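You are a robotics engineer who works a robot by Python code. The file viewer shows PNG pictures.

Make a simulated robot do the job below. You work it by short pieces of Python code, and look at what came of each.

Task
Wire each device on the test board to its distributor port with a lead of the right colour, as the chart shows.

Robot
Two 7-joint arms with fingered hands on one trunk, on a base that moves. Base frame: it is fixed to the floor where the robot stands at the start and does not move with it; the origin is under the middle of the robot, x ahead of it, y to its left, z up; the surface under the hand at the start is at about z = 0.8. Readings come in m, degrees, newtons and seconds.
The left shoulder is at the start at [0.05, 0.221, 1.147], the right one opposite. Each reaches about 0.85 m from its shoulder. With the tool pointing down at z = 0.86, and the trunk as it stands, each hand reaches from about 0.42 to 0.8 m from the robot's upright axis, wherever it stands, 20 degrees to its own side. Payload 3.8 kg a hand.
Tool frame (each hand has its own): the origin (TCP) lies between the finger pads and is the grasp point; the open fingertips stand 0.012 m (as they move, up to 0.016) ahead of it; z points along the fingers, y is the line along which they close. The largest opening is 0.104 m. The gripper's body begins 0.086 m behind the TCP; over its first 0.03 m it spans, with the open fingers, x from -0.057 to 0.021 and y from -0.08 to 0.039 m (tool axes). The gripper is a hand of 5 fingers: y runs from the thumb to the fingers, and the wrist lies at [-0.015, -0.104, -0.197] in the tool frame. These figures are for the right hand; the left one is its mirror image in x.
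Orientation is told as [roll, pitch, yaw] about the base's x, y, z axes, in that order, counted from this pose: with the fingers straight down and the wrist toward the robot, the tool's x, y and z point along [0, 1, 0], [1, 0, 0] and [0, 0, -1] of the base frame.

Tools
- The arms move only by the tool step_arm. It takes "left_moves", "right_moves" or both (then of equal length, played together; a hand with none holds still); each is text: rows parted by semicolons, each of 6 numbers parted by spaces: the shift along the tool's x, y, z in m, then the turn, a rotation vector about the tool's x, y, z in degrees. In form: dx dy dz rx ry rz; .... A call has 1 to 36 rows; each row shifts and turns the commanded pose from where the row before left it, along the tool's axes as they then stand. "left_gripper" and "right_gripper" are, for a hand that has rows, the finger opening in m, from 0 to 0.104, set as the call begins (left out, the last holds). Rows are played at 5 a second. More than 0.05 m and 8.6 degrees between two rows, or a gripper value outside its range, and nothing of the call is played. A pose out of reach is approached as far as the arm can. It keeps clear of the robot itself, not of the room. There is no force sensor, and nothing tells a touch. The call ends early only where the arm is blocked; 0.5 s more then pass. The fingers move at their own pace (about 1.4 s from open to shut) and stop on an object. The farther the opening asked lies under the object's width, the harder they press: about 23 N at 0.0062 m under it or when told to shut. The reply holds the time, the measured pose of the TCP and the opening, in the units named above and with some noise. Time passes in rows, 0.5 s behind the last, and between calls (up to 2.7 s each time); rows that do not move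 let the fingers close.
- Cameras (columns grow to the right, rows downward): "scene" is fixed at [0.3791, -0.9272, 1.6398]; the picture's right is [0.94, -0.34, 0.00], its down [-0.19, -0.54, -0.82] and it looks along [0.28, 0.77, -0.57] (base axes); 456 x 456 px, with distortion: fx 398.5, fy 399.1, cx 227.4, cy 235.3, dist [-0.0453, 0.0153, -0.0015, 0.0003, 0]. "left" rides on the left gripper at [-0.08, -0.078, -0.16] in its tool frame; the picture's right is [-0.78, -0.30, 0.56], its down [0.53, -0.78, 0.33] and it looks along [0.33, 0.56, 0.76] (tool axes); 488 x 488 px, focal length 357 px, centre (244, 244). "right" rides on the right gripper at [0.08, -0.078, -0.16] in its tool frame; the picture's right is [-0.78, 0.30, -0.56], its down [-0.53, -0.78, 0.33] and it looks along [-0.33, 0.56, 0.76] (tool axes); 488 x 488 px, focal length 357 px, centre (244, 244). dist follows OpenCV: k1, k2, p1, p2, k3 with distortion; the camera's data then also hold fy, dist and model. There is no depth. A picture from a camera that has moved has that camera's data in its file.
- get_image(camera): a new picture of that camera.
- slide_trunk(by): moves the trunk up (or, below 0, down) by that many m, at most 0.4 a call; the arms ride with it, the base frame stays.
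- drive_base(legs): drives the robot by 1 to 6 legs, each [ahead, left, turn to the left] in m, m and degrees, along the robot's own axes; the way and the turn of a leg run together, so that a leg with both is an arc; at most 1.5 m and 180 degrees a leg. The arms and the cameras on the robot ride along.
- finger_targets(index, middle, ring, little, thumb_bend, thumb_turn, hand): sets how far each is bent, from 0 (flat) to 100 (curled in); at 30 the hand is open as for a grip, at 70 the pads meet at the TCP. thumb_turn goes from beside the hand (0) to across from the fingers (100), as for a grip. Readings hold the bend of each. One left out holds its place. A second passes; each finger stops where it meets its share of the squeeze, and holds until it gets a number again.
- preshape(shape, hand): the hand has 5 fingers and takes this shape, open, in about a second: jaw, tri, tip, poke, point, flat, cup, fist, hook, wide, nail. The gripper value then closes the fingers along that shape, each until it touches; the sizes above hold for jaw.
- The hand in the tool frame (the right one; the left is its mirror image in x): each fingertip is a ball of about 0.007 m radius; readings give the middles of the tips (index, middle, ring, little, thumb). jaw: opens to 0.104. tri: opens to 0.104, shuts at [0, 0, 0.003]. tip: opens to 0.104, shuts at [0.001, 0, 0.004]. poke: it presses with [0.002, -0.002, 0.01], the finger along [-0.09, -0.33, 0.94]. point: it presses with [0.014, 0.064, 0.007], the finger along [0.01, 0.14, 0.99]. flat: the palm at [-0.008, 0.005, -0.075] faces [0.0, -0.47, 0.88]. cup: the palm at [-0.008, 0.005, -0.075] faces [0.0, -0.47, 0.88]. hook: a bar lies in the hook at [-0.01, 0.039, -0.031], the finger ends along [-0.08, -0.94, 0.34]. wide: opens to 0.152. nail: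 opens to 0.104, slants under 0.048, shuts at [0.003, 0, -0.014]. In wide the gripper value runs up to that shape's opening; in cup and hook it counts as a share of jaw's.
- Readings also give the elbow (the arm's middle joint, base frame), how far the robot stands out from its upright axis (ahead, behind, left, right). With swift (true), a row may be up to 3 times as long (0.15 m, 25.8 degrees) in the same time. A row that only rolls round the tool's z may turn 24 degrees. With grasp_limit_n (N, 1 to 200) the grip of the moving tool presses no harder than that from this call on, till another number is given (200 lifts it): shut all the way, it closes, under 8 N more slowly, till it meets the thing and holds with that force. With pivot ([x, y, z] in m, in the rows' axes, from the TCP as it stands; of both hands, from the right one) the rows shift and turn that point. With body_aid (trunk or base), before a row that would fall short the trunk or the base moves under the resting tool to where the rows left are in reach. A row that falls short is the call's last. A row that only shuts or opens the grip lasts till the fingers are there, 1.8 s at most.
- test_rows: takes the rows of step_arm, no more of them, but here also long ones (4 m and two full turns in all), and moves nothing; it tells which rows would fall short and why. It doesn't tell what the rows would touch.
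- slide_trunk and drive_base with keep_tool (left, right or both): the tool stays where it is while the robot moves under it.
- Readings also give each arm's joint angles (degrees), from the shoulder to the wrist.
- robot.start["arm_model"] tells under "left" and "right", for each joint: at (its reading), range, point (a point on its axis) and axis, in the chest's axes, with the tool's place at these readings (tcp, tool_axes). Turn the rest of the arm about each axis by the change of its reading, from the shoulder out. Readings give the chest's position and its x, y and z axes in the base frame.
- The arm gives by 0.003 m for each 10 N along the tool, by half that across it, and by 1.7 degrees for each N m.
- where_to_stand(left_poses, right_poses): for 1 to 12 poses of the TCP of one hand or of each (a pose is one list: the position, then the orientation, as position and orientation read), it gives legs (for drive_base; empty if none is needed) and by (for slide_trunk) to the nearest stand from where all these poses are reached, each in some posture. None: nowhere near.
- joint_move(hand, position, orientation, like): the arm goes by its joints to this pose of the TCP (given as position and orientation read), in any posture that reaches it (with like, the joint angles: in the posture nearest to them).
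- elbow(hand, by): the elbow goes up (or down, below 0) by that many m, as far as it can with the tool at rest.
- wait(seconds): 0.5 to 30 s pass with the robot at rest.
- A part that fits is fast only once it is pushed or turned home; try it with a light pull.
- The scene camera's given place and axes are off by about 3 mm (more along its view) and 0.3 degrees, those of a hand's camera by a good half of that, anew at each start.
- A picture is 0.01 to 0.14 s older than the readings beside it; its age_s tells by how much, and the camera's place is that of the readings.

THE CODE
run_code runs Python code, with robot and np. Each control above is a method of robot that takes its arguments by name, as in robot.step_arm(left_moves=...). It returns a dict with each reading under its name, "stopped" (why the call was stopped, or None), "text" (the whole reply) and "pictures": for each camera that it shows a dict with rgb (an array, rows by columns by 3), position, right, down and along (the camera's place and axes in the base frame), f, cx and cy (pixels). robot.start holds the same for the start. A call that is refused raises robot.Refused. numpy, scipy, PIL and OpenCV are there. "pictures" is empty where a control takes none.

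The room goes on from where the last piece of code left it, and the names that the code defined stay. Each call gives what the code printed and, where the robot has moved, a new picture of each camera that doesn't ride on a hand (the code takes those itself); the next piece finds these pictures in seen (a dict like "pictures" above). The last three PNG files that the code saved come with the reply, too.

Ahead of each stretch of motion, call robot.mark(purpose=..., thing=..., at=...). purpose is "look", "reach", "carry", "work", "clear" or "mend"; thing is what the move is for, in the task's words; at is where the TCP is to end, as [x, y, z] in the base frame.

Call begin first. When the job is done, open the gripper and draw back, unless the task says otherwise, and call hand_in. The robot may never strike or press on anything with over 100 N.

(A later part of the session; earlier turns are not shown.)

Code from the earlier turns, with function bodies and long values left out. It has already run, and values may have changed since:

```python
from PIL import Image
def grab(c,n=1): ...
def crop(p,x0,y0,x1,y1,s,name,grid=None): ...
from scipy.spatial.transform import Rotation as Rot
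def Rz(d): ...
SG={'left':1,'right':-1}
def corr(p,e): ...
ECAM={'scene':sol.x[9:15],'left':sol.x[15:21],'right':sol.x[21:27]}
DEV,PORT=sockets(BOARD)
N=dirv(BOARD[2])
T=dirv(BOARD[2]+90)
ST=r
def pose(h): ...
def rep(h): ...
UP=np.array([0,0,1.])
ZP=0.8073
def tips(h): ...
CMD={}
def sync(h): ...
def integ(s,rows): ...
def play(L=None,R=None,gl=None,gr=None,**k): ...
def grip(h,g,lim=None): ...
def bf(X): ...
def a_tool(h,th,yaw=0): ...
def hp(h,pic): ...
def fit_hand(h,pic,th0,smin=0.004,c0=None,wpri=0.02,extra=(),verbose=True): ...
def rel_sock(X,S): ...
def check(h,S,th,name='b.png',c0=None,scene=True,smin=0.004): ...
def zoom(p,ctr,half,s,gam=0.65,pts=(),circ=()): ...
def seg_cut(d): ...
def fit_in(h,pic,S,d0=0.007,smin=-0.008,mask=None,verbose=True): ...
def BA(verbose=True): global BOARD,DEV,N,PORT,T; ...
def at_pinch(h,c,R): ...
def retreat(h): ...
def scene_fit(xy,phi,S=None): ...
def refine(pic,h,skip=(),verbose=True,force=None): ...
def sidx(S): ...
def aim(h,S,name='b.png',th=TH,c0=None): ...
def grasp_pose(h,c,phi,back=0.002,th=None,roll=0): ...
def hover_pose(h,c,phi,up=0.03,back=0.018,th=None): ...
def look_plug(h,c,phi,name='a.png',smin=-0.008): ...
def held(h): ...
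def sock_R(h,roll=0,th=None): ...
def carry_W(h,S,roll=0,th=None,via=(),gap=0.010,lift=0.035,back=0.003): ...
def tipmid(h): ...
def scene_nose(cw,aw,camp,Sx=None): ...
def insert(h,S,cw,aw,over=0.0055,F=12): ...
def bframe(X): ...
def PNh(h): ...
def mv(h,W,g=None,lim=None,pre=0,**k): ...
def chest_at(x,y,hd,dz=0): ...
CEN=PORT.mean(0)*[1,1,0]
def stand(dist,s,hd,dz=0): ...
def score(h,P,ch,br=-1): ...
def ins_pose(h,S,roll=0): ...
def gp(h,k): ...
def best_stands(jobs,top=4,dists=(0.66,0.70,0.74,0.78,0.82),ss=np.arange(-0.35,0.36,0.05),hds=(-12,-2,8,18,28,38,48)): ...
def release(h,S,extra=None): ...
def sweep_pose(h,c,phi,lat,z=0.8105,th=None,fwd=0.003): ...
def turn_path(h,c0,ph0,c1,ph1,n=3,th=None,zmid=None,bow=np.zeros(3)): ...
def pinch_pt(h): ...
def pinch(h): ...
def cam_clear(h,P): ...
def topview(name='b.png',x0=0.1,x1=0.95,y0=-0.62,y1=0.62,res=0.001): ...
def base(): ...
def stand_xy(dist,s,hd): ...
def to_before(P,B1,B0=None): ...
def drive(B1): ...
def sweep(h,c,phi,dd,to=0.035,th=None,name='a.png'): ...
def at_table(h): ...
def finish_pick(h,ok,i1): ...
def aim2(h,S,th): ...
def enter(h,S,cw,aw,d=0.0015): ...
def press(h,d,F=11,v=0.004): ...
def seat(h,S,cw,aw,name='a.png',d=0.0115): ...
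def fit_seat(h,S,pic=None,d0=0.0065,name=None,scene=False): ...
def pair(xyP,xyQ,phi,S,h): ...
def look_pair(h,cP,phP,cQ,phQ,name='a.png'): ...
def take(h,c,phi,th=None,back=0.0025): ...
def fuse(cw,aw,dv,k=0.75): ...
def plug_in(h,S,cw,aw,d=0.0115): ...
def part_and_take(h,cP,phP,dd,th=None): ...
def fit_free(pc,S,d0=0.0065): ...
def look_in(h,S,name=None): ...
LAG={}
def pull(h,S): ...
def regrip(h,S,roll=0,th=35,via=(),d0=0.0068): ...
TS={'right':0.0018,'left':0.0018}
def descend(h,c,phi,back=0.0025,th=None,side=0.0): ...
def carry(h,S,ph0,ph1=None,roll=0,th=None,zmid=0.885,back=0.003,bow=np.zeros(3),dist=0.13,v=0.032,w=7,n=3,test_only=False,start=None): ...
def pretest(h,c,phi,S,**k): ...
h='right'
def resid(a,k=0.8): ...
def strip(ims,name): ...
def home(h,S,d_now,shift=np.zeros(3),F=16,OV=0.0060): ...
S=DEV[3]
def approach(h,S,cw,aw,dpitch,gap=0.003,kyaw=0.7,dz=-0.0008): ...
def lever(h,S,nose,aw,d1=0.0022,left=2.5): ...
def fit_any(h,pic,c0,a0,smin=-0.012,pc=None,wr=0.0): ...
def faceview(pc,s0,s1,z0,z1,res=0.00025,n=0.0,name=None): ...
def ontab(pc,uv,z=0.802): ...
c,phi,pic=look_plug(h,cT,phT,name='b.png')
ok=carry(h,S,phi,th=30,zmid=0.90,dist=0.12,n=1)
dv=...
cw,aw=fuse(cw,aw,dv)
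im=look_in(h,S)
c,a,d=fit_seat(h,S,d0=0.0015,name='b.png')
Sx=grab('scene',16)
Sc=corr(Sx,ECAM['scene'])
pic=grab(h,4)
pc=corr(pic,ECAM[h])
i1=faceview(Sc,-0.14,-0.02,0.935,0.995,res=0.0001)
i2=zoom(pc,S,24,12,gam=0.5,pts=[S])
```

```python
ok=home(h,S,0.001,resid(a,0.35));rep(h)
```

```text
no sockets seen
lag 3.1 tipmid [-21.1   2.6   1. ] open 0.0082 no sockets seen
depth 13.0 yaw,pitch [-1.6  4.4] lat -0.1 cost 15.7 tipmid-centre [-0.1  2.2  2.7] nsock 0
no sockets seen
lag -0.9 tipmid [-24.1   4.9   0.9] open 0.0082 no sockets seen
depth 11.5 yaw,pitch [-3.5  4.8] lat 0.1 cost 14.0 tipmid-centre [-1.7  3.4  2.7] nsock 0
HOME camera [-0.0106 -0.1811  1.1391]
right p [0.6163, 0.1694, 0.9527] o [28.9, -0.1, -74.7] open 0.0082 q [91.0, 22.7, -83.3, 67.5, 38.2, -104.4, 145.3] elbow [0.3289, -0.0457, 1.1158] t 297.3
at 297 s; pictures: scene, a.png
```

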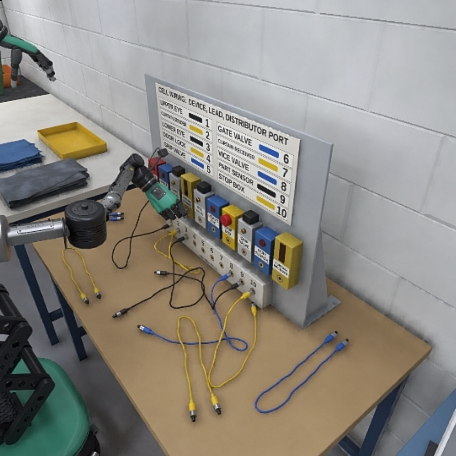

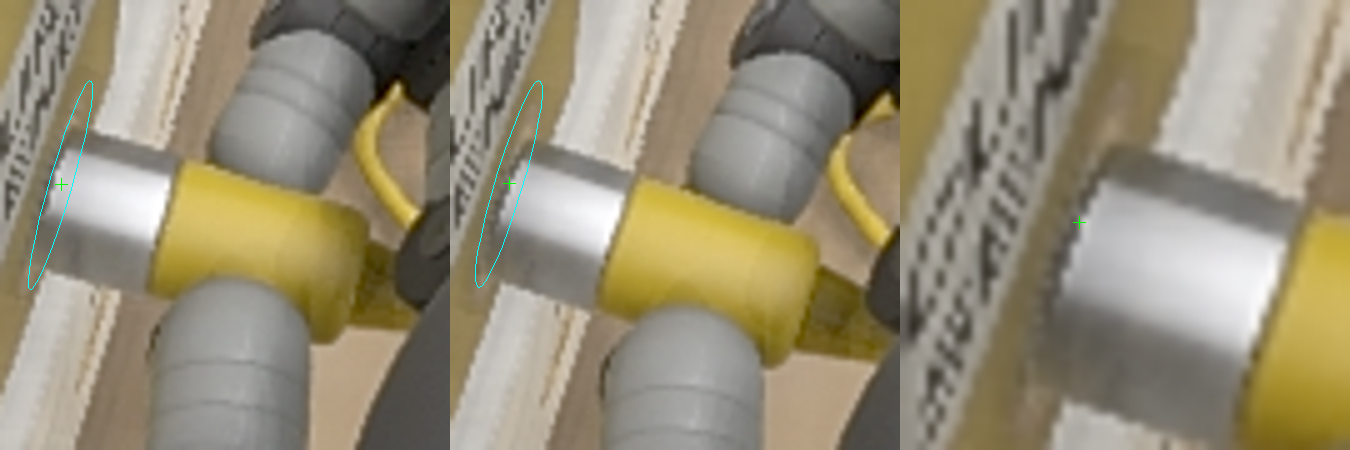

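```python
release(h,S);rep(h)
Sx=topview('b.png',x0=0.15,x1=0.98,y0=-0.52,y1=0.58,res=0.0008)
```

```text
right p [0.5947, 0.1628, 0.9931] o [28.9, -0.2, -74.7] open 0.0191 q [94.9, 26.4, -82.8, 76.2, 41.4, -110.6, 146.3] elbow [0.3334, -0.0655, 1.1311] t 299.7
at 300 s; pictures: scene, b.png
```

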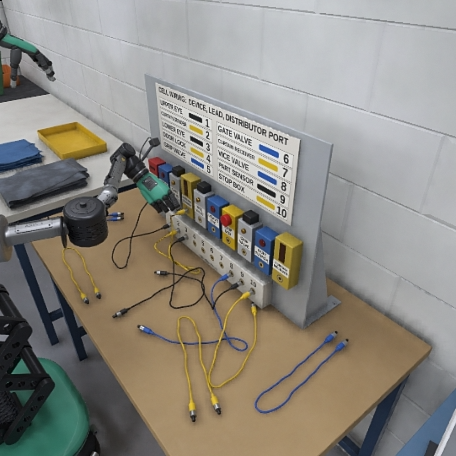

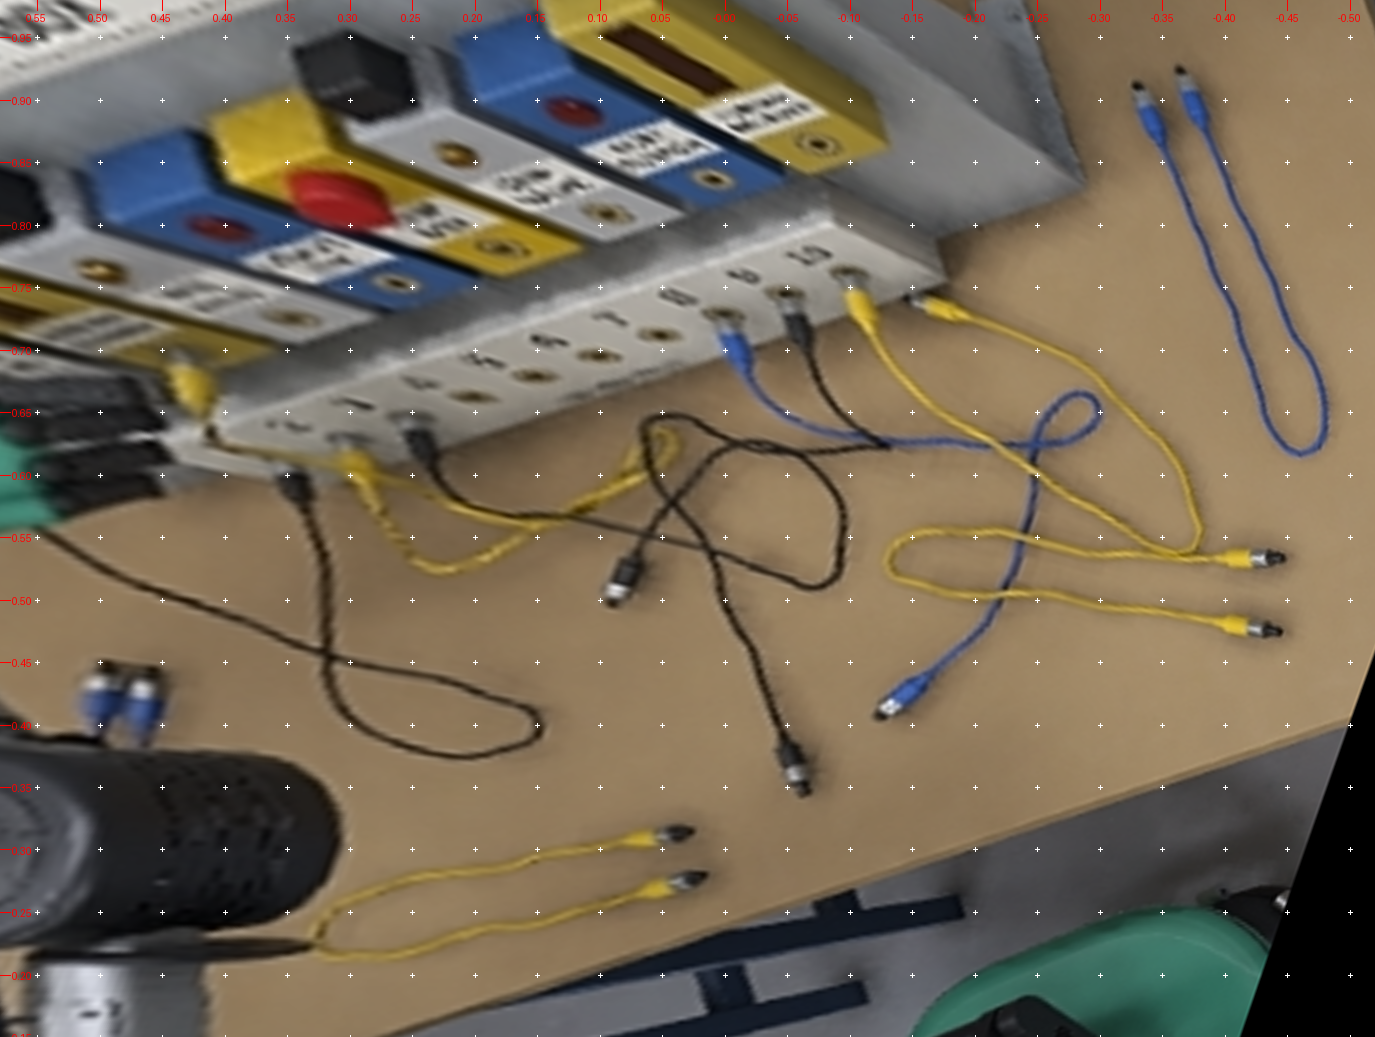

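```python
PK={'Y2':((0.303,0.055),-75),'B1':((0.418,0.48),-3),'Y3':((0.48,-0.413),-97),'B3':((0.895,-0.355),20),'K2f':((0.52,0.078),140),'K3f':((0.37,-0.055),200),'B2f':((0.425,-0.145),125),'Y4f':((0.70,-0.19),76)}
def table(stands,jobs):
    print(' '*10,*[f'{str(s):>18}' for s in stands])
    for nm,hh,P in jobs:
        print(f'{nm+" "+hh[0]:10}',*[f'{score(hh,P,stand(*s)):18.0f}' for s in stands])
b=base();d0=-(np.r_[b[:2],0]-CEN)@N;s0=-(np.r_[b[:2],0]-CEN)@T;print(b,d0,s0)
stands=[(round(d0,2),round(s0,2),23),(0.68,-0.05,28),(0.68,0.05,28),(0.67,0.13,30),(0.68,0.13,18),(0.68,0.25,18),(0.68,0.25,30)]
jobs=[]
for k,(xy,ph) in PK.items():
    for hh in ('left','right'): jobs.append((k,hh,grasp_pose(hh,np.r_[xy,ZP],ph)))
for k in range(3,10):
    for hh in ('left','right'): jobs.append(('P%d'%(k+1),hh,ins_pose(hh,PORT[k])))
for k in (0,2,4,5,6,7,8,9):
    for hh in ('left','right'): jobs.append(('D%d'%(k+1),hh,ins_pose(hh,DEV[k])))
table(stands,jobs)
```

```text
[-0.0898  0.1051 22.7   ] 0.7120979419365855 -0.27002159716572954
           (np.float64(0.71), np.float64(-0.27), 23)  (0.68, -0.05, 28)   (0.68, 0.05, 28)   (0.67, 0.13, 30)   (0.68, 0.13, 18)   (0.68, 0.25, 18)   (0.68, 0.25, 30)
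Y2 l                       35                  9                  8                 12                  7                 22                 27
Y2 r                       17                 21                  2                -99                -99                -99                -99
B1 l                       32                 46                 38                 29                 35                  7                -99
B1 r                      -99                -99                -99                -99                -99                -99                -99
Y3 l                      -99                -99                 -2                 14                 25                 30                 36
Y3 r                      -99                  9                 14                 20                 17                 22                 27
B3 l                      -99                -99                -99                -99                -99                -99                -99
B3 r                      -99                -99                 10                 21                -99                -99                 16
K2f l                     -99                -99                -99                -99                -99                -99                -99
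K2f r                      35                 49                 44                 40                 27                -99                 20
K3f l                     -99                 33                 43                 44                 45                 38                 36
K3f r                      31                 39                 44                 48                 40                 16                 34
B2f l                     -99                -99                -99                  2                 15                 17                 11
B2f r                      44                 12                  9                  8                 18                 29                 20
Y4f l                     -99                -99                -99                -99                -99                -99                -99
Y4f r                      15                 47                 42                 38                 47                 41                 48
P4 l                      -99                -99                 15                 24                 21                 29                 25
P4 r                       23                 13                -99                -99                -99                -99                -99
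P5 l                      -99                -99                  5                 20                 19                 25                 24
P5 r                       25                 13                 -4                -99                -99                -99                -99
P6 l                      -99                -99                -99                 12                 17                 22                 22
P6 r                       29                 13                 13                -99                -99                -99                -99
P7 l                      -99                -99                -99                 -2                 17                 20                 18
P7 r                       33                 14                 13                 12                -99                -99                -99
P8 l                      -99                -99                -99                -99                  7                 18                 12
P8 r                       33                 16                 13                 10                  1                -99                -99
P9 l                      -99                -99                -99                -99                -99                 17                 -1
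P9 r                       30                 19                 14                 10                 16                -99                  4
P10 l                     -99                -99                -99                -99                -99                 12                -99
P10 r                      27                 22                 16                 11                 18                -99                 12
D1 l                        4                 27                 32                 29                 38                 27                 13
D1 r                      -99                -99                -99                -99                -99                -99                -99
D3 l                      -99                 22                 24                 29                 26                 36                 28
D3 r                       17                -99                -99                -99                -99                -99                -99
D5 l                      -99                -99                 14                 22                 17                 24                 28
D5 r                       22                 10                  5                -99                -99                -99                -99
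D6 l                      -99                -99                -99                 14                 15                 19                 25
D6 r                       27                 11                 10                 11                -99                -99                -99
D7 l                      -99                -99                -99                 -6                 16                 16                 21
D7 r                       33                 13                 10                  8                  6                -99                -99
D8 l                      -99                -99                -99                -99                -99                 15                  6
D8 r                       35                 18                 12                  8                 16                -99                 12
D9 l                      -99                -99                -99                -99                -99                 13                -99
D9 r                       29                 23                 16                 10                 16                 13                  9
D10 l                     -99                -99                -99                -99                -99                -99                -99
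D10 r                      20                 30                 21                 13                 18                 15                 10
at 300 s; pictures: none, as the robot has not moved
```

```python
def J(k,hh):
    if k in PK: return (hh,grasp_pose(hh,np.r_[PK[k][0],ZP],PK[k][1]))
    return (hh,ins_pose(hh,(PORT if k[0]=='P' else DEV)[int(k[1:])-1]))
def search(names,top=5,dists=(0.66,0.70,0.74,0.78),ss=np.arange(-0.3,0.41,0.05),hds=(-2,8,18,28,38,48),dzs=(0,)):
    jobs=[J(n[:-2],{'l':'left','r':'right'}[n[-1]]) for n in names];out=[]
    for dz in dzs:
      for d in dists:
        for s in ss:
            for hd in hds:
                ch=stand(d,s,hd,dz);sc=[]
                for hh,P in jobs:
                    sc.append(score(hh,P,ch))
                    if sc[-1]<3:break
                else: out.append((min(sc),d,round(float(s),2),hd,dz,np.round(sc).astype(int).tolist()))
    out.sort(key=lambda t:-t[0]);print(names)
    for o in out[:top]:print('  ',round(o[0]),*o[1:])
    if not out:print('   none')
import time;t=time.time()
print(ST['trunk travel left (down, up)'],ST['chest position'])
search(['B3 r','P5 r','D8 r'],dzs=(0,-0.06,0.06,0.12));print(time.time()-t)
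search(['B3 r','P6 r','Y3 r','P7 r'],dzs=(0,-0.06,0.06,0.12))
search(['B1 l','P6 l','D3 l','Y2 l','P4 l','D1 l','Y3 l','P7 l'],dzs=(0,0.06))
```

```text
[-0.224, 0.232] [-0.0833, 0.1115, 1.1505]
['B3 r', 'P5 r', 'D8 r']
   11 0.7 0.05 38 0 [15, 13, 11]
   11 0.66 0.05 28 -0.06 [24, 11, 11]
   11 0.74 0.05 48 -0.06 [16, 11, 15]
   10 0.7 0.05 38 -0.06 [21, 10, 12]
   10 0.66 -0.0 48 0.12 [10, 15, 13]
0.2937345504760742
['B3 r', 'P6 r', 'Y3 r', 'P7 r']
   15 0.66 0.05 48 0.12 [17, 15, 23, 17]
   15 0.66 0.1 48 0.12 [21, 16, 27, 15]
   13 0.7 0.05 48 0.06 [15, 13, 18, 14]
   13 0.7 0.1 48 0.06 [20, 14, 21, 13]
   12 0.66 -0.0 38 0.06 [15, 12, 17, 14]
['B1 l', 'P6 l', 'D3 l', 'Y2 l', 'P4 l', 'D1 l', 'Y3 l', 'P7 l']
   20 0.74 0.15 -2 0.06 [21, 25, 29, 20, 30, 36, 47, 23]
   19 0.66 0.2 18 0.06 [19, 22, 30, 21, 28, 36, 38, 21]
   19 0.66 0.2 8 0.06 [23, 21, 29, 20, 28, 42, 36, 19]
   18 0.7 0.2 -2 0.06 [18, 23, 31, 23, 30, 39, 33, 20]
   17 0.7 0.15 8 0.06 [26, 24, 27, 17, 28, 38, 38, 21]
at 300 s; pictures: none, as the robot has not moved
```

```python
S=PORT[7];print(rel_sock(pinch_pt(h),DEV[3]))
via=[at_pinch(h,S-N*0.095+T*0.15+UP*0.135,sock_R(h,0,32)),at_pinch(h,S-N*0.08+T*0.03+UP*0.085,sock_R(h,0,35))]
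for P in via:print(cam_clear(h,P))
print(cam_clear(h,at_pinch(h,S-N*0.021,sock_R(h,0,35))))
d,sh=regrip(h,S,roll=0,th=35,via=via);print(d,rel_sock(S+sh,S))
im=look_in(h,S);strip([im],'a.png')
```

```text
[-48.3   1.1  41.3]
[-0.0928 -0.0964  1.1576]
[-0.0868  0.0236  1.1075]
[-0.0278  0.0536  1.0225]
test right 12 every row is in reach
err [-1.2  1.8 -0.5] 0.11
right p [0.6865, -0.0526, 0.8543] o [35.0, 0.1, -71.7] open 0.0221 q [80.3, 53.9, -86.8, 77.6, 31.4, -75.1, 144.1] elbow [0.2942, -0.2061, 1.0866] t 302.6
socket 17 depth 6.5 yaw,pitch [0.8 3. ] cost 8.6
cmd-hand [ 0.6 -2.3  0.2]
right tips tool [ 0.0033  0.0102 -0.0124] [ 0.0016 -0.0152 -0.0145] base [ 0.6865 -0.0663  0.8472] [ 0.6761 -0.043   0.848 ] bend [74.0, 95.0, 97.0, 99.0, 50.0, 100.0] open 0.0088
0.0065356385193124705 [-0.   0.5  1.4]
lag 0.1 tipmid [-29.4   0.3  -1.8] open 0.0088
at 305 s; pictures: scene, b.png, a.png
```

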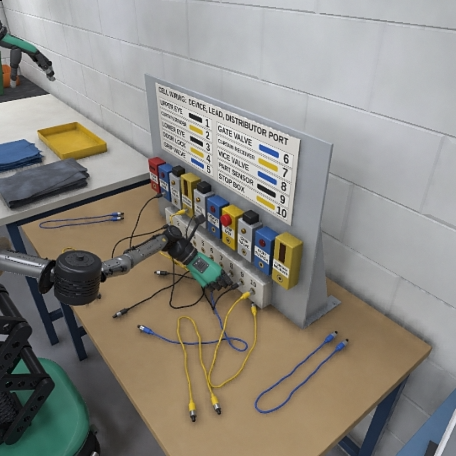

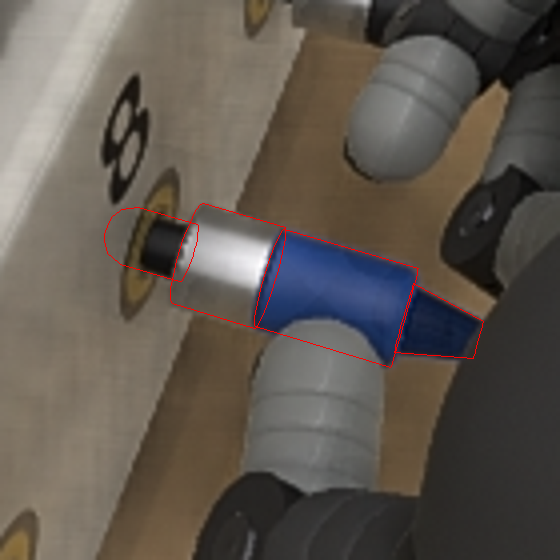

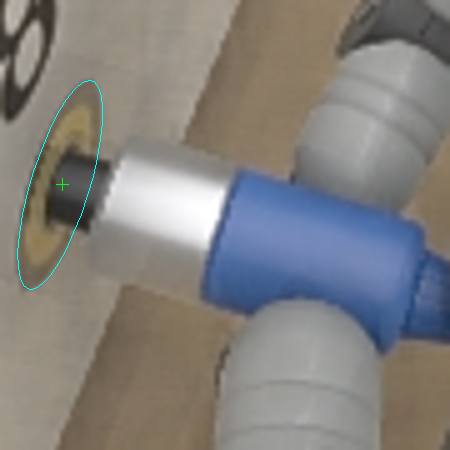

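```python
ok=home(h,S,d,sh)
```

```text
lag 8.0 tipmid [-26.9  -0.6  -0.2] open 0.0078 depth 6.2 yaw,pitch [ 1.9 -0.5] lat -0.1 cost 6.2 tipmid-centre [ 0.8  0.5 -0.5] nsock 2
lag 6.8 tipmid [-25.8   0.1  -0.8] open 0.0082 depth 6.9 yaw,pitch [1.5 1.2] lat -0.1 cost 6.4 tipmid-centre [ 1.2  1.  -0.2] nsock 2
lag 6.9 tipmid [-25.2   0.5  -0.6] open 0.0081 depth 7.0 yaw,pitch [-0.7 -2. ] lat -0.2 cost 6.3 tipmid-centre [ 1.7  0.4 -1.6] nsock 2
lag 6.7 tipmid [-24.8   0.5  -1.3] open 0.0087 depth 7.7 yaw,pitch [1.1 2.1] lat -0.2 cost 6.8 tipmid-centre [ 1.4  1.2 -0.3] nsock 2
NOT HOME camera [-0.0311  0.0531  1.0208]
at 309 s; pictures: scene, a.png
```

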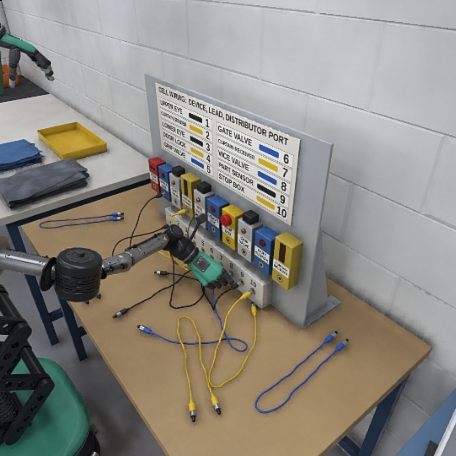

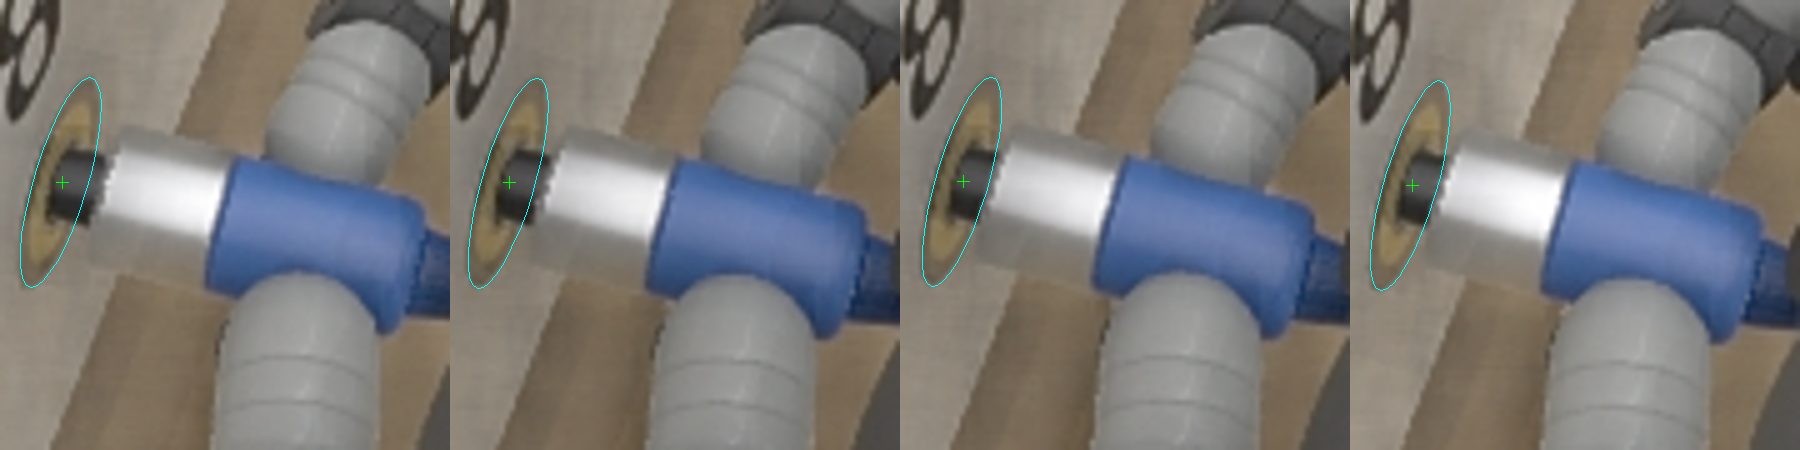

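```python
def finish(h,S,push,sh=np.zeros(3),tries=2):
    ims=[];dev=sidx(S)<10
    for it in range(tries):
        p,R=CMD[h]
        if push>0: mv(h,[(p+sh+N*push,R)],v=0.0025,ramp=1)
        ims.append(look_in(h,S));c,a,d=fit_seat(h,S,d0=0.0105)
        good=d>0.0113 or (dev and d>0.0102 and LAG[h]>5)
        if good or not held(h) or LAG[h]>8.5:break
        e=(a-N*(a@N))-UP*np.radians(0.8);sh=e*0.024*1.2;sh*=min(1,0.002/np.linalg.norm(sh));push=np.clip(0.012-d+0.0008+max(0.0055-LAG[h]*1e-3,0),0.001,0.006)
    ok=good and held(h)
    if ok:
        ok,im=pull(h,S);ims.append(im)
        pic=grab(h,4);ims.append(zoom(corr(pic,ECAM[h]),S-N*0.003,25,9,gam=0.7,pts=[S]))
    strip(ims,'a.png');print('HOME' if ok else 'NOT HOME','camera',cam_clear(h,pose(h)));return ok
def home(h,S,d_now,shift=np.zeros(3),F=16,OV=0.0068):
    p,R=CMD[h];tside=-T*SG[h]*TS[h]
    mv(h,[(p+shift+tside*0.3+N*0.002,R),(p+shift+tside*0.9+N*max(0.0105-d_now,0.004),R),(p+shift+tside+N*(0.012-d_now+OV),R)],g=0.0,lim=F,pre=1,v=0.004,ramp=1,blend=0.001)
    return finish(h,S,0,tries=3)
ok=finish(h,S,0.005,T*0.0003)
```

```text
lag 10.6 tipmid [-23.4   0.3  -1.1] open 0.0091 depth 8.6 yaw,pitch [2.1 3.1] lat -0.1 cost 6.6 tipmid-centre [2.  1.4 0.3] nsock 2
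NOT HOME camera [-0.0302  0.0532  1.0231]
at 310 s; pictures: scene, a.png
```

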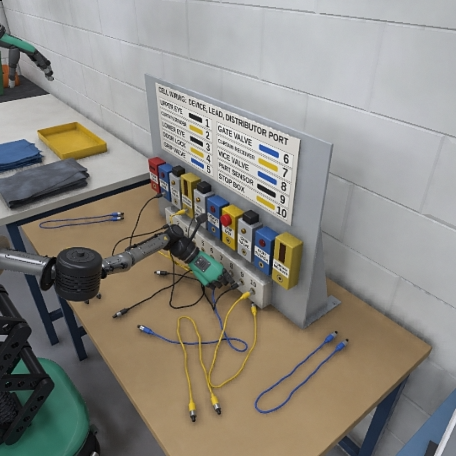

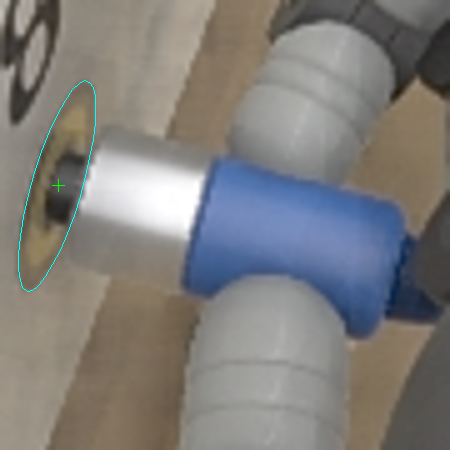

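```python
p,R=CMD[h];mv(h,[(p+T*0.002+UP*0.0013-N*0.0003,R)],v=0.0012,ramp=1)
im=look_in(h,S);c,a,d=fit_seat(h,S,d0=0.0105);strip([im],'a.png');rep(h)
```

```text
lag 7.2 tipmid [-20.6   0.6  -0.8] open 0.009 depth 11.0 yaw,pitch [0.  0.3] lat -0.3 cost 6.3 tipmid-centre [ 2.3  0.9 -0.7] nsock 2
right p [0.6971, -0.0517, 0.8363] o [35.0, -0.1, -72.2] open 0.009 q [80.0, 50.0, -88.7, 71.0, 31.5, -72.0, 144.7] elbow [0.3032, -0.1897, 1.0786] t 310.6
at 311 s; pictures: scene, a.png
```

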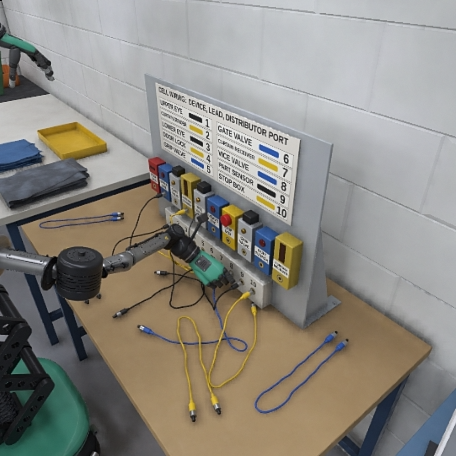

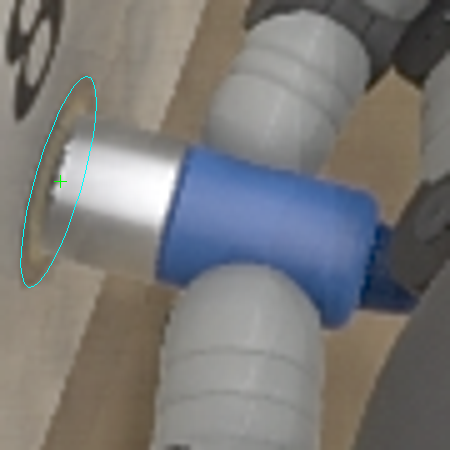

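```python
print('cmd pinch rel',rel_sock(pinch_pt(h),S))
ok=finish(h,S,0.0016,T*0.0007+UP*0.0003,tries=1)
```

```text
cmd pinch rel [-12.9   3.8  -0.6]
lag 8.7 tipmid [-20.5   0.5  -0.7] open 0.009 depth 11.7 yaw,pitch [1.  3.1] lat -0.4 cost 6.8 tipmid-centre [1.7 1.4 0.6] nsock 2
lag -1.6 tipmid [-23.4   3.9   0.4] open 0.0083 depth 11.7 yaw,pitch [-4.   4.8] lat 0.3 cost 5.4 tipmid-centre [-1.2  2.1  2.2] nsock 2
HOME camera [-0.0312  0.0504  1.0229]
at 313 s; pictures: scene, a.png
```

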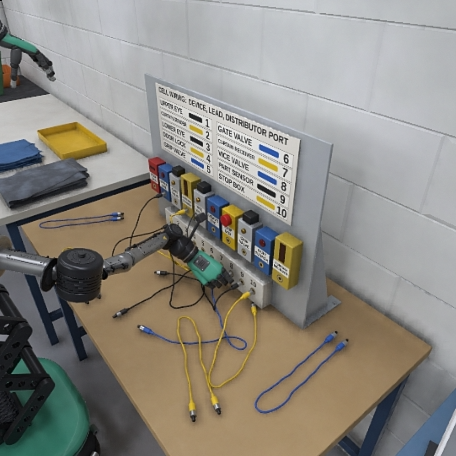

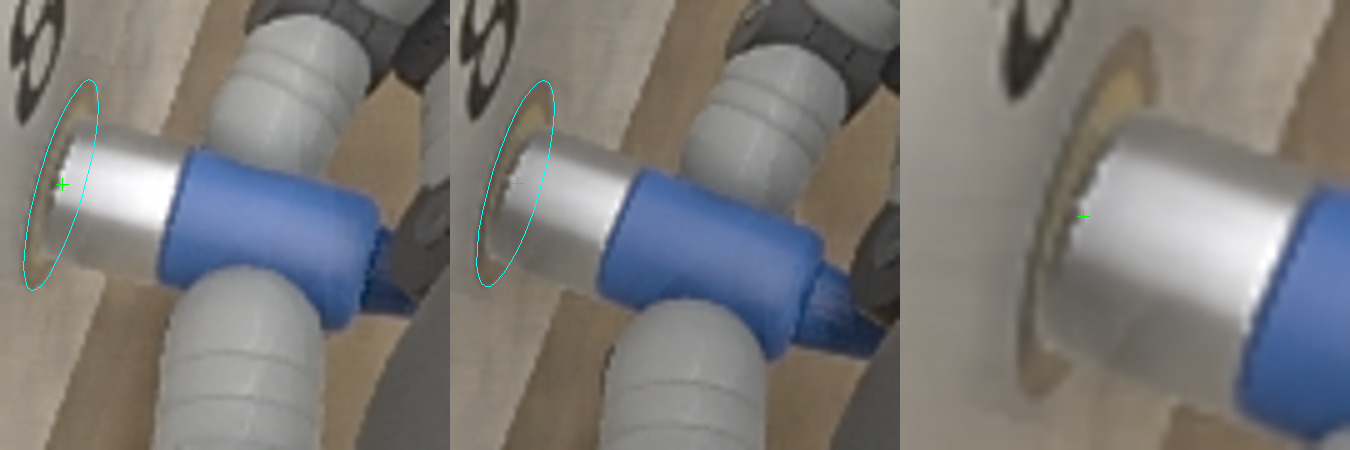

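```python
def home(h,S,d_now,shift=np.zeros(3),F=16,OV=0.0070,lat=0.0032):
    p,R=CMD[h];ts=-T*SG[h];dl=ts*(lat-(pinch_pt(h)-S)@ts);up=UP*shift[2];print('lateral step',round(dl@ts*1e3,1),'up',round(up[2]*1e3,1))
    mv(h,[(p+up+dl*0.35+N*0.002,R),(p+up+dl*0.9+N*max(0.0105-d_now,0.005),R),(p+up+dl+N*(0.012-d_now+OV),R)],g=0.0,lim=F,pre=1,v=0.004,ramp=1,blend=0.001)
    return finish(h,S,0,tries=3)
def pull(h,S):
    p,R=CMD[h];ts=-T*SG[h];dl=ts*(0.0008-(pinch_pt(h)-S)@ts)
    mv(h,[(p+dl-N*(max(LAG[h],0)*1e-3+0.0055),R)],g=0.0,lim=3,v=0.0035,ramp=1)
    im=look_in(h,S);c,a,d=fit_seat(h,S,d0=0.0115);return d>(0.0108 if sidx(S)>9 else 0.0100),im
def finish(h,S,push,sh=np.zeros(3),tries=2):
    ims=[];dev=sidx(S)<10
    for it in range(tries):
        p,R=CMD[h]
        if np.linalg.norm(sh)+abs(push)>0: mv(h,[(p+sh+N*push,R)],v=0.002,ramp=1)
        ims.append(look_in(h,S));c,a,d=fit_seat(h,S,d0=0.0105)
        good=d>0.0113 or (dev and d>0.0104 and LAG[h]>5)
        if good or not held(h):break
        e=(a-N*(a@N))-UP*np.radians(1.0);sh=e*0.024*1.5;sh*=min(1,0.0022/np.linalg.norm(sh))
        push=float(np.clip(0.012-d+0.0072-LAG[h]*1e-3,0,min(0.004,max(0.0095-LAG[h]*1e-3,0))))
    ok=good and held(h)
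    if ok:
        ok,im=pull(h,S);ims.append(im)
        pic=grab(h,4);ims.append(zoom(corr(pic,ECAM[h]),S-N*0.003,25,9,gam=0.7,pts=[S]))
    strip(ims,'a.png');print('HOME' if ok else 'NOT HOME','camera',cam_clear(h,pose(h)));return ok
print('cam at port 9',cam_clear(h,at_pinch(h,PORT[8]-N*0.018,sock_R(h,6,38))), cam_clear(h,at_pinch(h,PORT[8]-N*0.018,sock_R(h,-6,38))))
release(h,S)
S=PORT[8]
d,sh=regrip(h,S,roll=6,th=38);print(d,rel_sock(S+sh,S))
im=look_in(h,S);strip([im],'a.png')
```

```text
cam at port 9 [-0.0338  0.1219  1.0285] [-0.0338  0.086   1.0135]
test right 5 every row is in reach
err [-0.2 -0.1  0.2] 0.19
right p [0.7035, -0.1004, 0.8553] o [37.9, 6.0, -71.5] open 0.0212 q [79.2, 59.8, -85.2, 75.4, 35.7, -64.4, 141.9] elbow [0.2805, -0.2341, 1.0922] t 316.8
socket 18 depth 5.6 yaw,pitch [1.9 2.8] cost 5.8
cmd-hand [-0.2 -1.2 -0.8]
right tips tool [ 0.0039  0.0107 -0.0132] [ 0.0032 -0.0143 -0.0161] base [ 0.7025 -0.1126  0.8464] [ 0.6925 -0.09    0.8509] bend [74.0, 96.0, 98.0, 99.0, 50.0, 100.0] open 0.0096
0.005638328293215438 [0.  1.2 1.4]
lag -1.3 tipmid [-30.    0.1  -1.6] open 0.0096
at 319 s; pictures: scene, b.png, a.png
```

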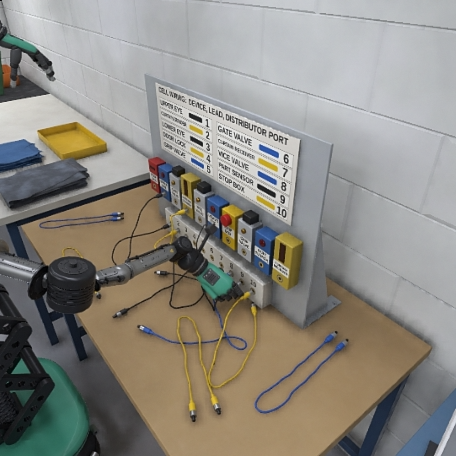

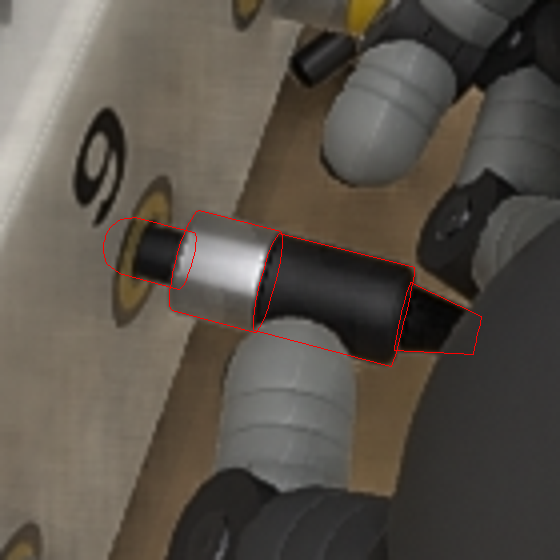

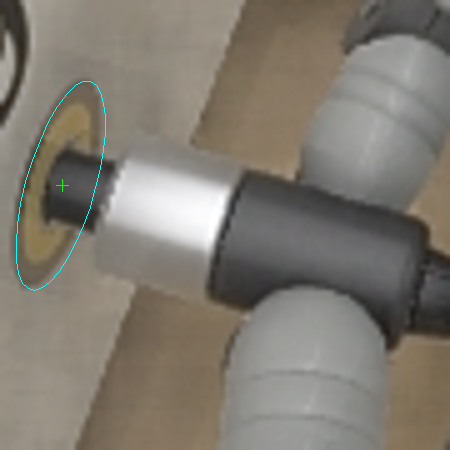

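```python
print(rel_sock(pinch_pt(h),S))
ok=home(h,S,d,sh,OV=0.0100);print(rel_sock(pinch_pt(h),S))
```

```text
[-31.5  -2.3  -1.5]
lateral step 5.5 up 1.4
lag 12.9 tipmid [-26.9  -3.1  -2.3] open 0.0093 depth 6.2 yaw,pitch [6.9 1.9] lat 0.0 cost 7.2 tipmid-centre [ 0.6  0.2 -1.4] nsock 1
lag 12.9 tipmid [-26.6  -3.3  -2.1] open 0.0096 depth 5.9 yaw,pitch [7.2 0.6] lat -0.0 cost 7.1 tipmid-centre [ 1.4  0.3 -1.8] nsock 1
lag 12.7 tipmid [-26.3  -3.2  -2.6] open 0.0098 depth 6.2 yaw,pitch [6.4 0.8] lat -0.4 cost 6.5 tipmid-centre [ 1.4  0.3 -2.2] nsock 1
NOT HOME camera [-0.0415  0.1247  1.0253]
[-15.1   7.6  -0. ]
at 323 s; pictures: scene, a.png
```

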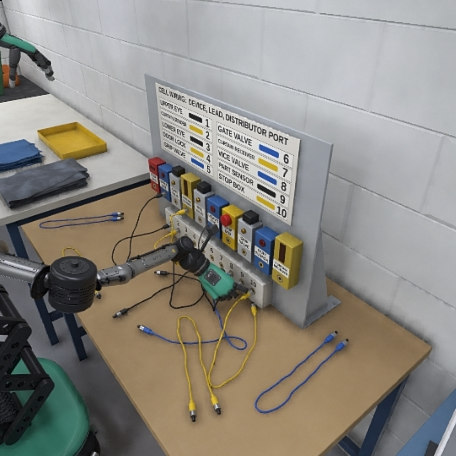

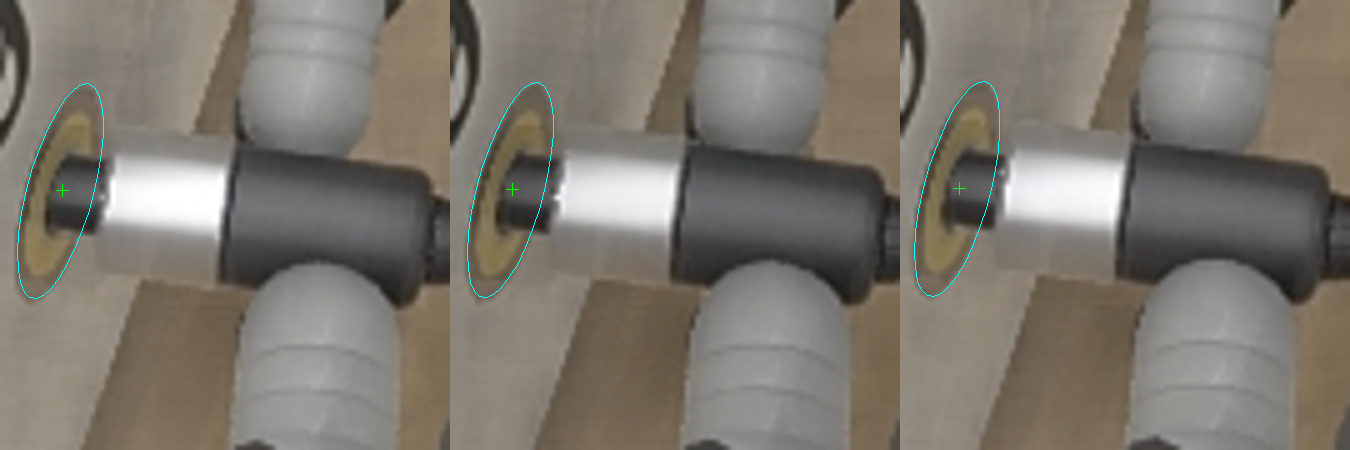

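```python
rep(h);tips(h);print(rel_sock(pose(h)[0],CMD[h][0]),np.degrees(Rot.from_matrix(CMD[h][1].T@pose(h)[1]).as_rotvec()));print(ST['right_fingertips'])
pic=grab(h,3);Image.fromarray(pic['rgb']).resize((976,976),Image.BICUBIC).save('a.png')
Sx=grab('scene',8);crop(Sx,150,190,290,330,7,'b.png');print(ST['text'][:1500])
```

```text
right p [0.7069, -0.103, 0.8334] o [37.7, 5.9, -73.1] open 0.0098 q [76.8, 56.6, -84.7, 70.4, 34.5, -63.2, 143.5] elbow [0.2878, -0.2193, 1.0807] t 322.8
right tips tool [ 0.0119  0.0103 -0.0137] [ 0.0011 -0.0133 -0.0158] base [ 0.7114 -0.1143  0.8504] [ 0.695  -0.0942  0.8479] bend [74.0, 100.0, 100.0, 100.0, 50.0, 100.0] open 0.0098
[-12.9 -11.2  -3.2] [-0.965  -0.1495  1.0789]
[[0.0119, 0.0103, -0.0137], [-0.0088, -0.0023, -0.0586], [-0.0251, -0.0042, -0.0661], [-0.0372, -0.0058, -0.0697], [0.0011, -0.0133, -0.0158]]
clock: 322.8
left_position: [0.2431, 0.4404, 1.3487]
left_orientation: [0.1, -0.1, 22.8]
left_opening: 0.1036
left_shape: jaw
left_bend: [30.0, 30.0, 30.0, 30.0, 30.0, 97.0]
left_fingertips: [[-0.0057, 0.0577, 0.0032], [0.011, 0.0586, 0.0047], [0.0285, 0.0601, -0.0007], [0.0428, 0.0575, -0.0187], [-0.0009, -0.0588, 0.0021]]
left_joint angles: [133.6, 39.9, -63.7, 86.7, 87.2, -115.2, 45.9]
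left_elbow: [-0.0209, 0.5607, 1.2962]
right_position: [0.7069, -0.103, 0.8334]
right_orientation: [37.7, 5.9, -73.1]
right_opening: 0.0098
right_shape: nail
right_bend: [74.0, 100.0, 100.0, 100.0, 50.0, 100.0]
right_fingertips: [[0.0119, 0.0103, -0.0137], [-0.0088, -0.0023, -0.0586], [-0.0251, -0.0042, -0.0661], [-0.0372, -0.0058, -0.0697], [0.0011, -0.0133, -0.0158]]
right_joint angles: [76.8, 56.6, -84.7, 70.4, 34.5, -63.2, 143.5]
right_elbow: [0.2878, -0.2193, 1.0807]
right joints allow a turn about the tool's z of: [60.0, -80.0]
trunk travel left (down, up): [-0.224, 0.232]
robot x, y, heading: [-0.0898, 0.105, 22.6]
stands out: [0.67, 0.391, 0.464, 0.56]
chest position: [-0.0853, 0.108, 1.1514]
chest axes: [[0.9134, 0.3829, -0.1383], [-0.3863, 0.9224, 0.0019], [0.1282, 0.0517, 0.9904]]
at 323 s; pictures: a.png, b.png
```

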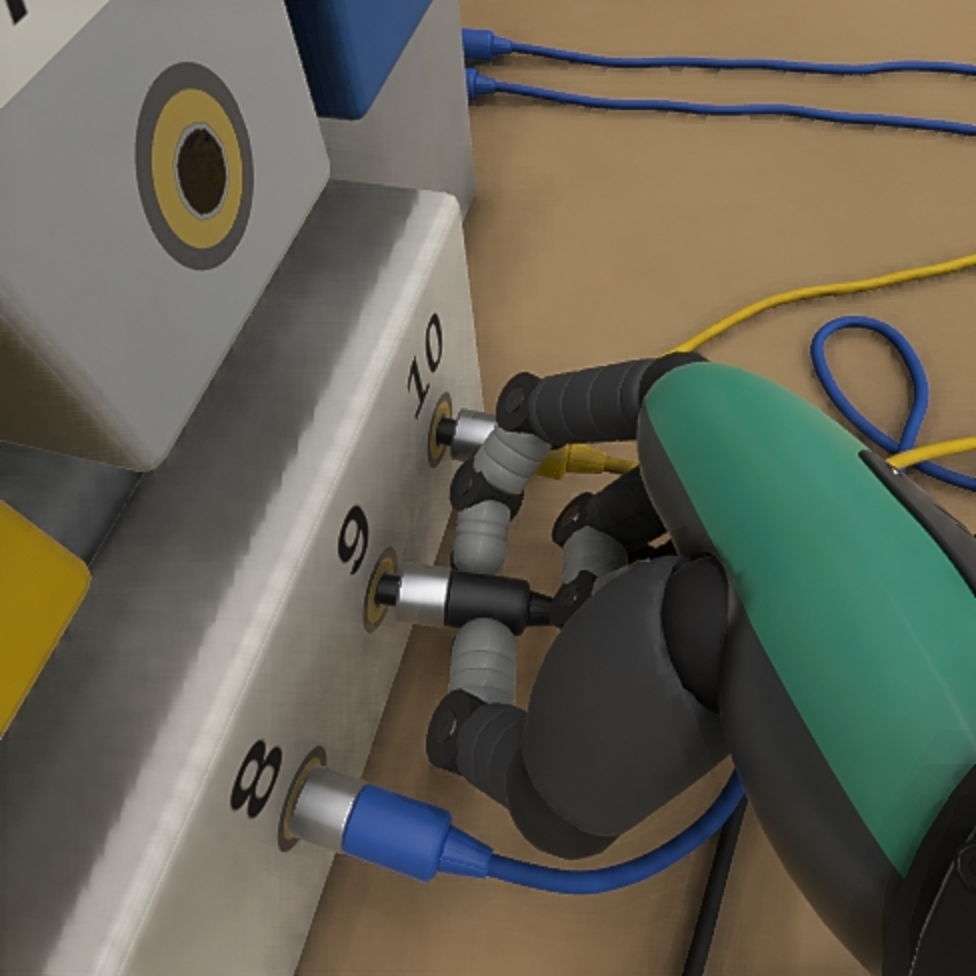

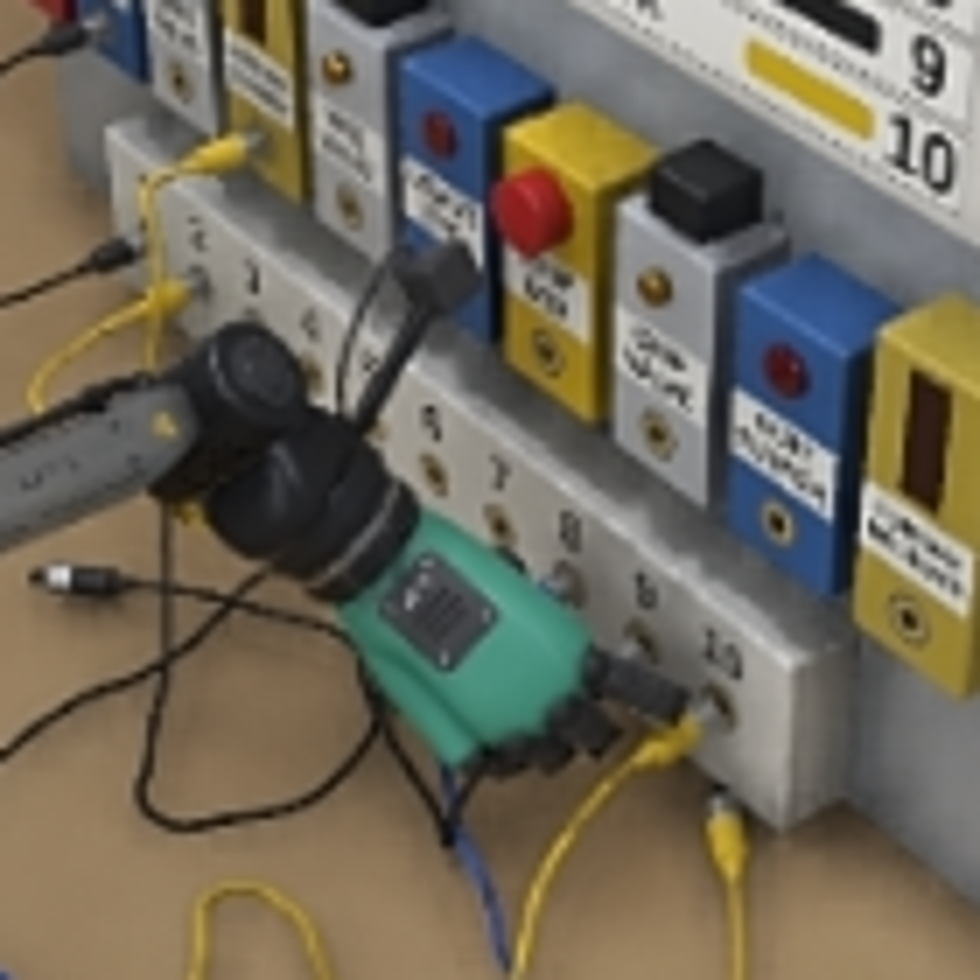

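```python
def sockY(h,roll=0,th=None,yaw=6): return Rz(SG[h]*yaw)@sock_R(h,roll,th)
robot.mark(purpose='mend',thing='pinch the plug in port 9 anew',at=(S-N*0.03).tolist())
g=S-N*0.0315-UP*0.0012+T*0.0005
P0=at_pinch(h,S-N*0.028-T*0.001-UP*0.0015,CMD[h][1])
mv(h,[P0],g=0.0,lim=4,v=0.008,ramp=1)
mv(h,[at_pinch(h,g,sockY(h,4,36))],g=0.019,lim=5,pre=2,v=0.004,w=4,ramp=1);tips(h)
im=look_in(h,S);c,a,d=fit_seat(h,S,d0=0.006);strip([im],'a.png');print(cam_clear(h,(CMD[h][0]+N*0.015,CMD[h][1])))
```

```text
right tips tool [ 0.0026  0.0182 -0.0135] [ 0.0036 -0.0179 -0.0153] base [ 0.6989 -0.1217  0.8472] [ 0.6907 -0.0868  0.8518] bend [72.0, 92.0, 94.0, 96.0, 50.0, 100.0] open 0.0203
lag 1.2 tipmid [-32.    0.7   0.3] open 0.0203 depth 7.4 yaw,pitch [-1.7  4. ] lat 0.5 cost 5.1 tipmid-centre [-5.5 -0.3  2.1] nsock 1
[-0.0201  0.1146  1.0257]
at 326 s; pictures: scene, a.png
```

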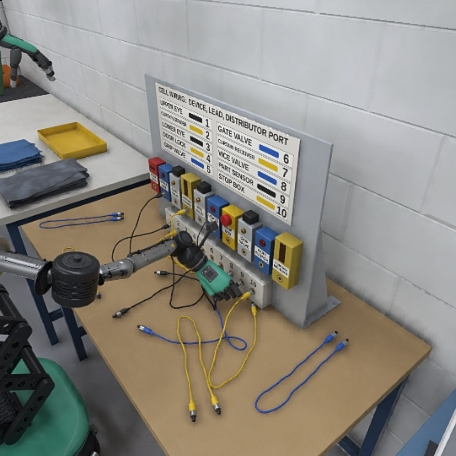

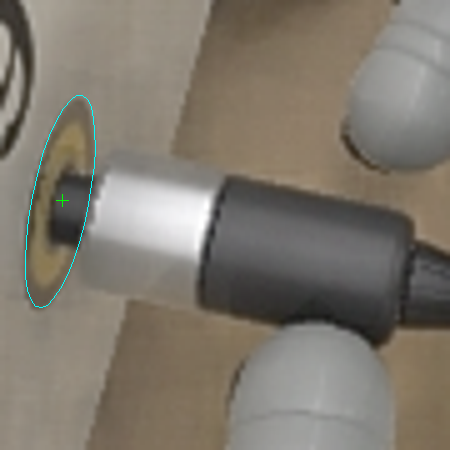

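```python
robot.mark(purpose='work',thing='press plug home in port 9',at=(S-N*0.022).tolist())
mv(h,[at_pinch(h,S-N*0.0278-UP*0.0022+T*0.0007,sockY(h,4,39))],v=0.004,w=4,ramp=1);grip(h,0.0,14);tips(h)
im=look_in(h,S);c,a,d=fit_seat(h,S,d0=0.007)
p,R=CMD[h];mv(h,[(p+N*0.007+T*0.0012+UP*0.001,R)],v=0.003,ramp=1);tips(h)
im2=look_in(h,S);c,a,d=fit_seat(h,S,d0=0.008);strip([im,im2],'a.png');print(rel_sock(pinch_pt(h),S),rel_sock(pose(h)[0],CMD[h][0]),cam_clear(h,pose(h)))
```

```text
right tips tool [ 0.0033  0.0097 -0.0136] [ 0.0014 -0.0124 -0.0157] base [ 0.7011 -0.1105  0.8476] [ 0.6937 -0.0895  0.8494] bend [75.0, 97.0, 98.0, 99.0, 50.0, 100.0] open 0.0091
lag 1.0 tipmid [-28.9   2.9  -1.4] open 0.0091 depth 7.0 yaw,pitch [-4.9  3.1] lat 0.2 cost 5.8 tipmid-centre [-2.   0.4  0.1] nsock 1
right tips tool [ 0.0033  0.0097 -0.0136] [ 0.0008 -0.0137 -0.0164] base [ 0.7026 -0.1098  0.8474] [ 0.6941 -0.0878  0.8495] bend [74.0, 100.0, 100.0, 100.0, 50.0, 100.0] open 0.008
lag 6.4 tipmid [-27.6   2.8  -1. ] open 0.008 depth 6.9 yaw,pitch [-4.8  1.5] lat -0.0 cost 5.9 tipmid-centre [-0.6  0.5 -0.3] nsock 1
[-20.8   1.9  -1.2] [-6.5  0.3 -0.1] [-0.0398  0.1111  1.0246]
at 330 s; pictures: scene, a.png
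```

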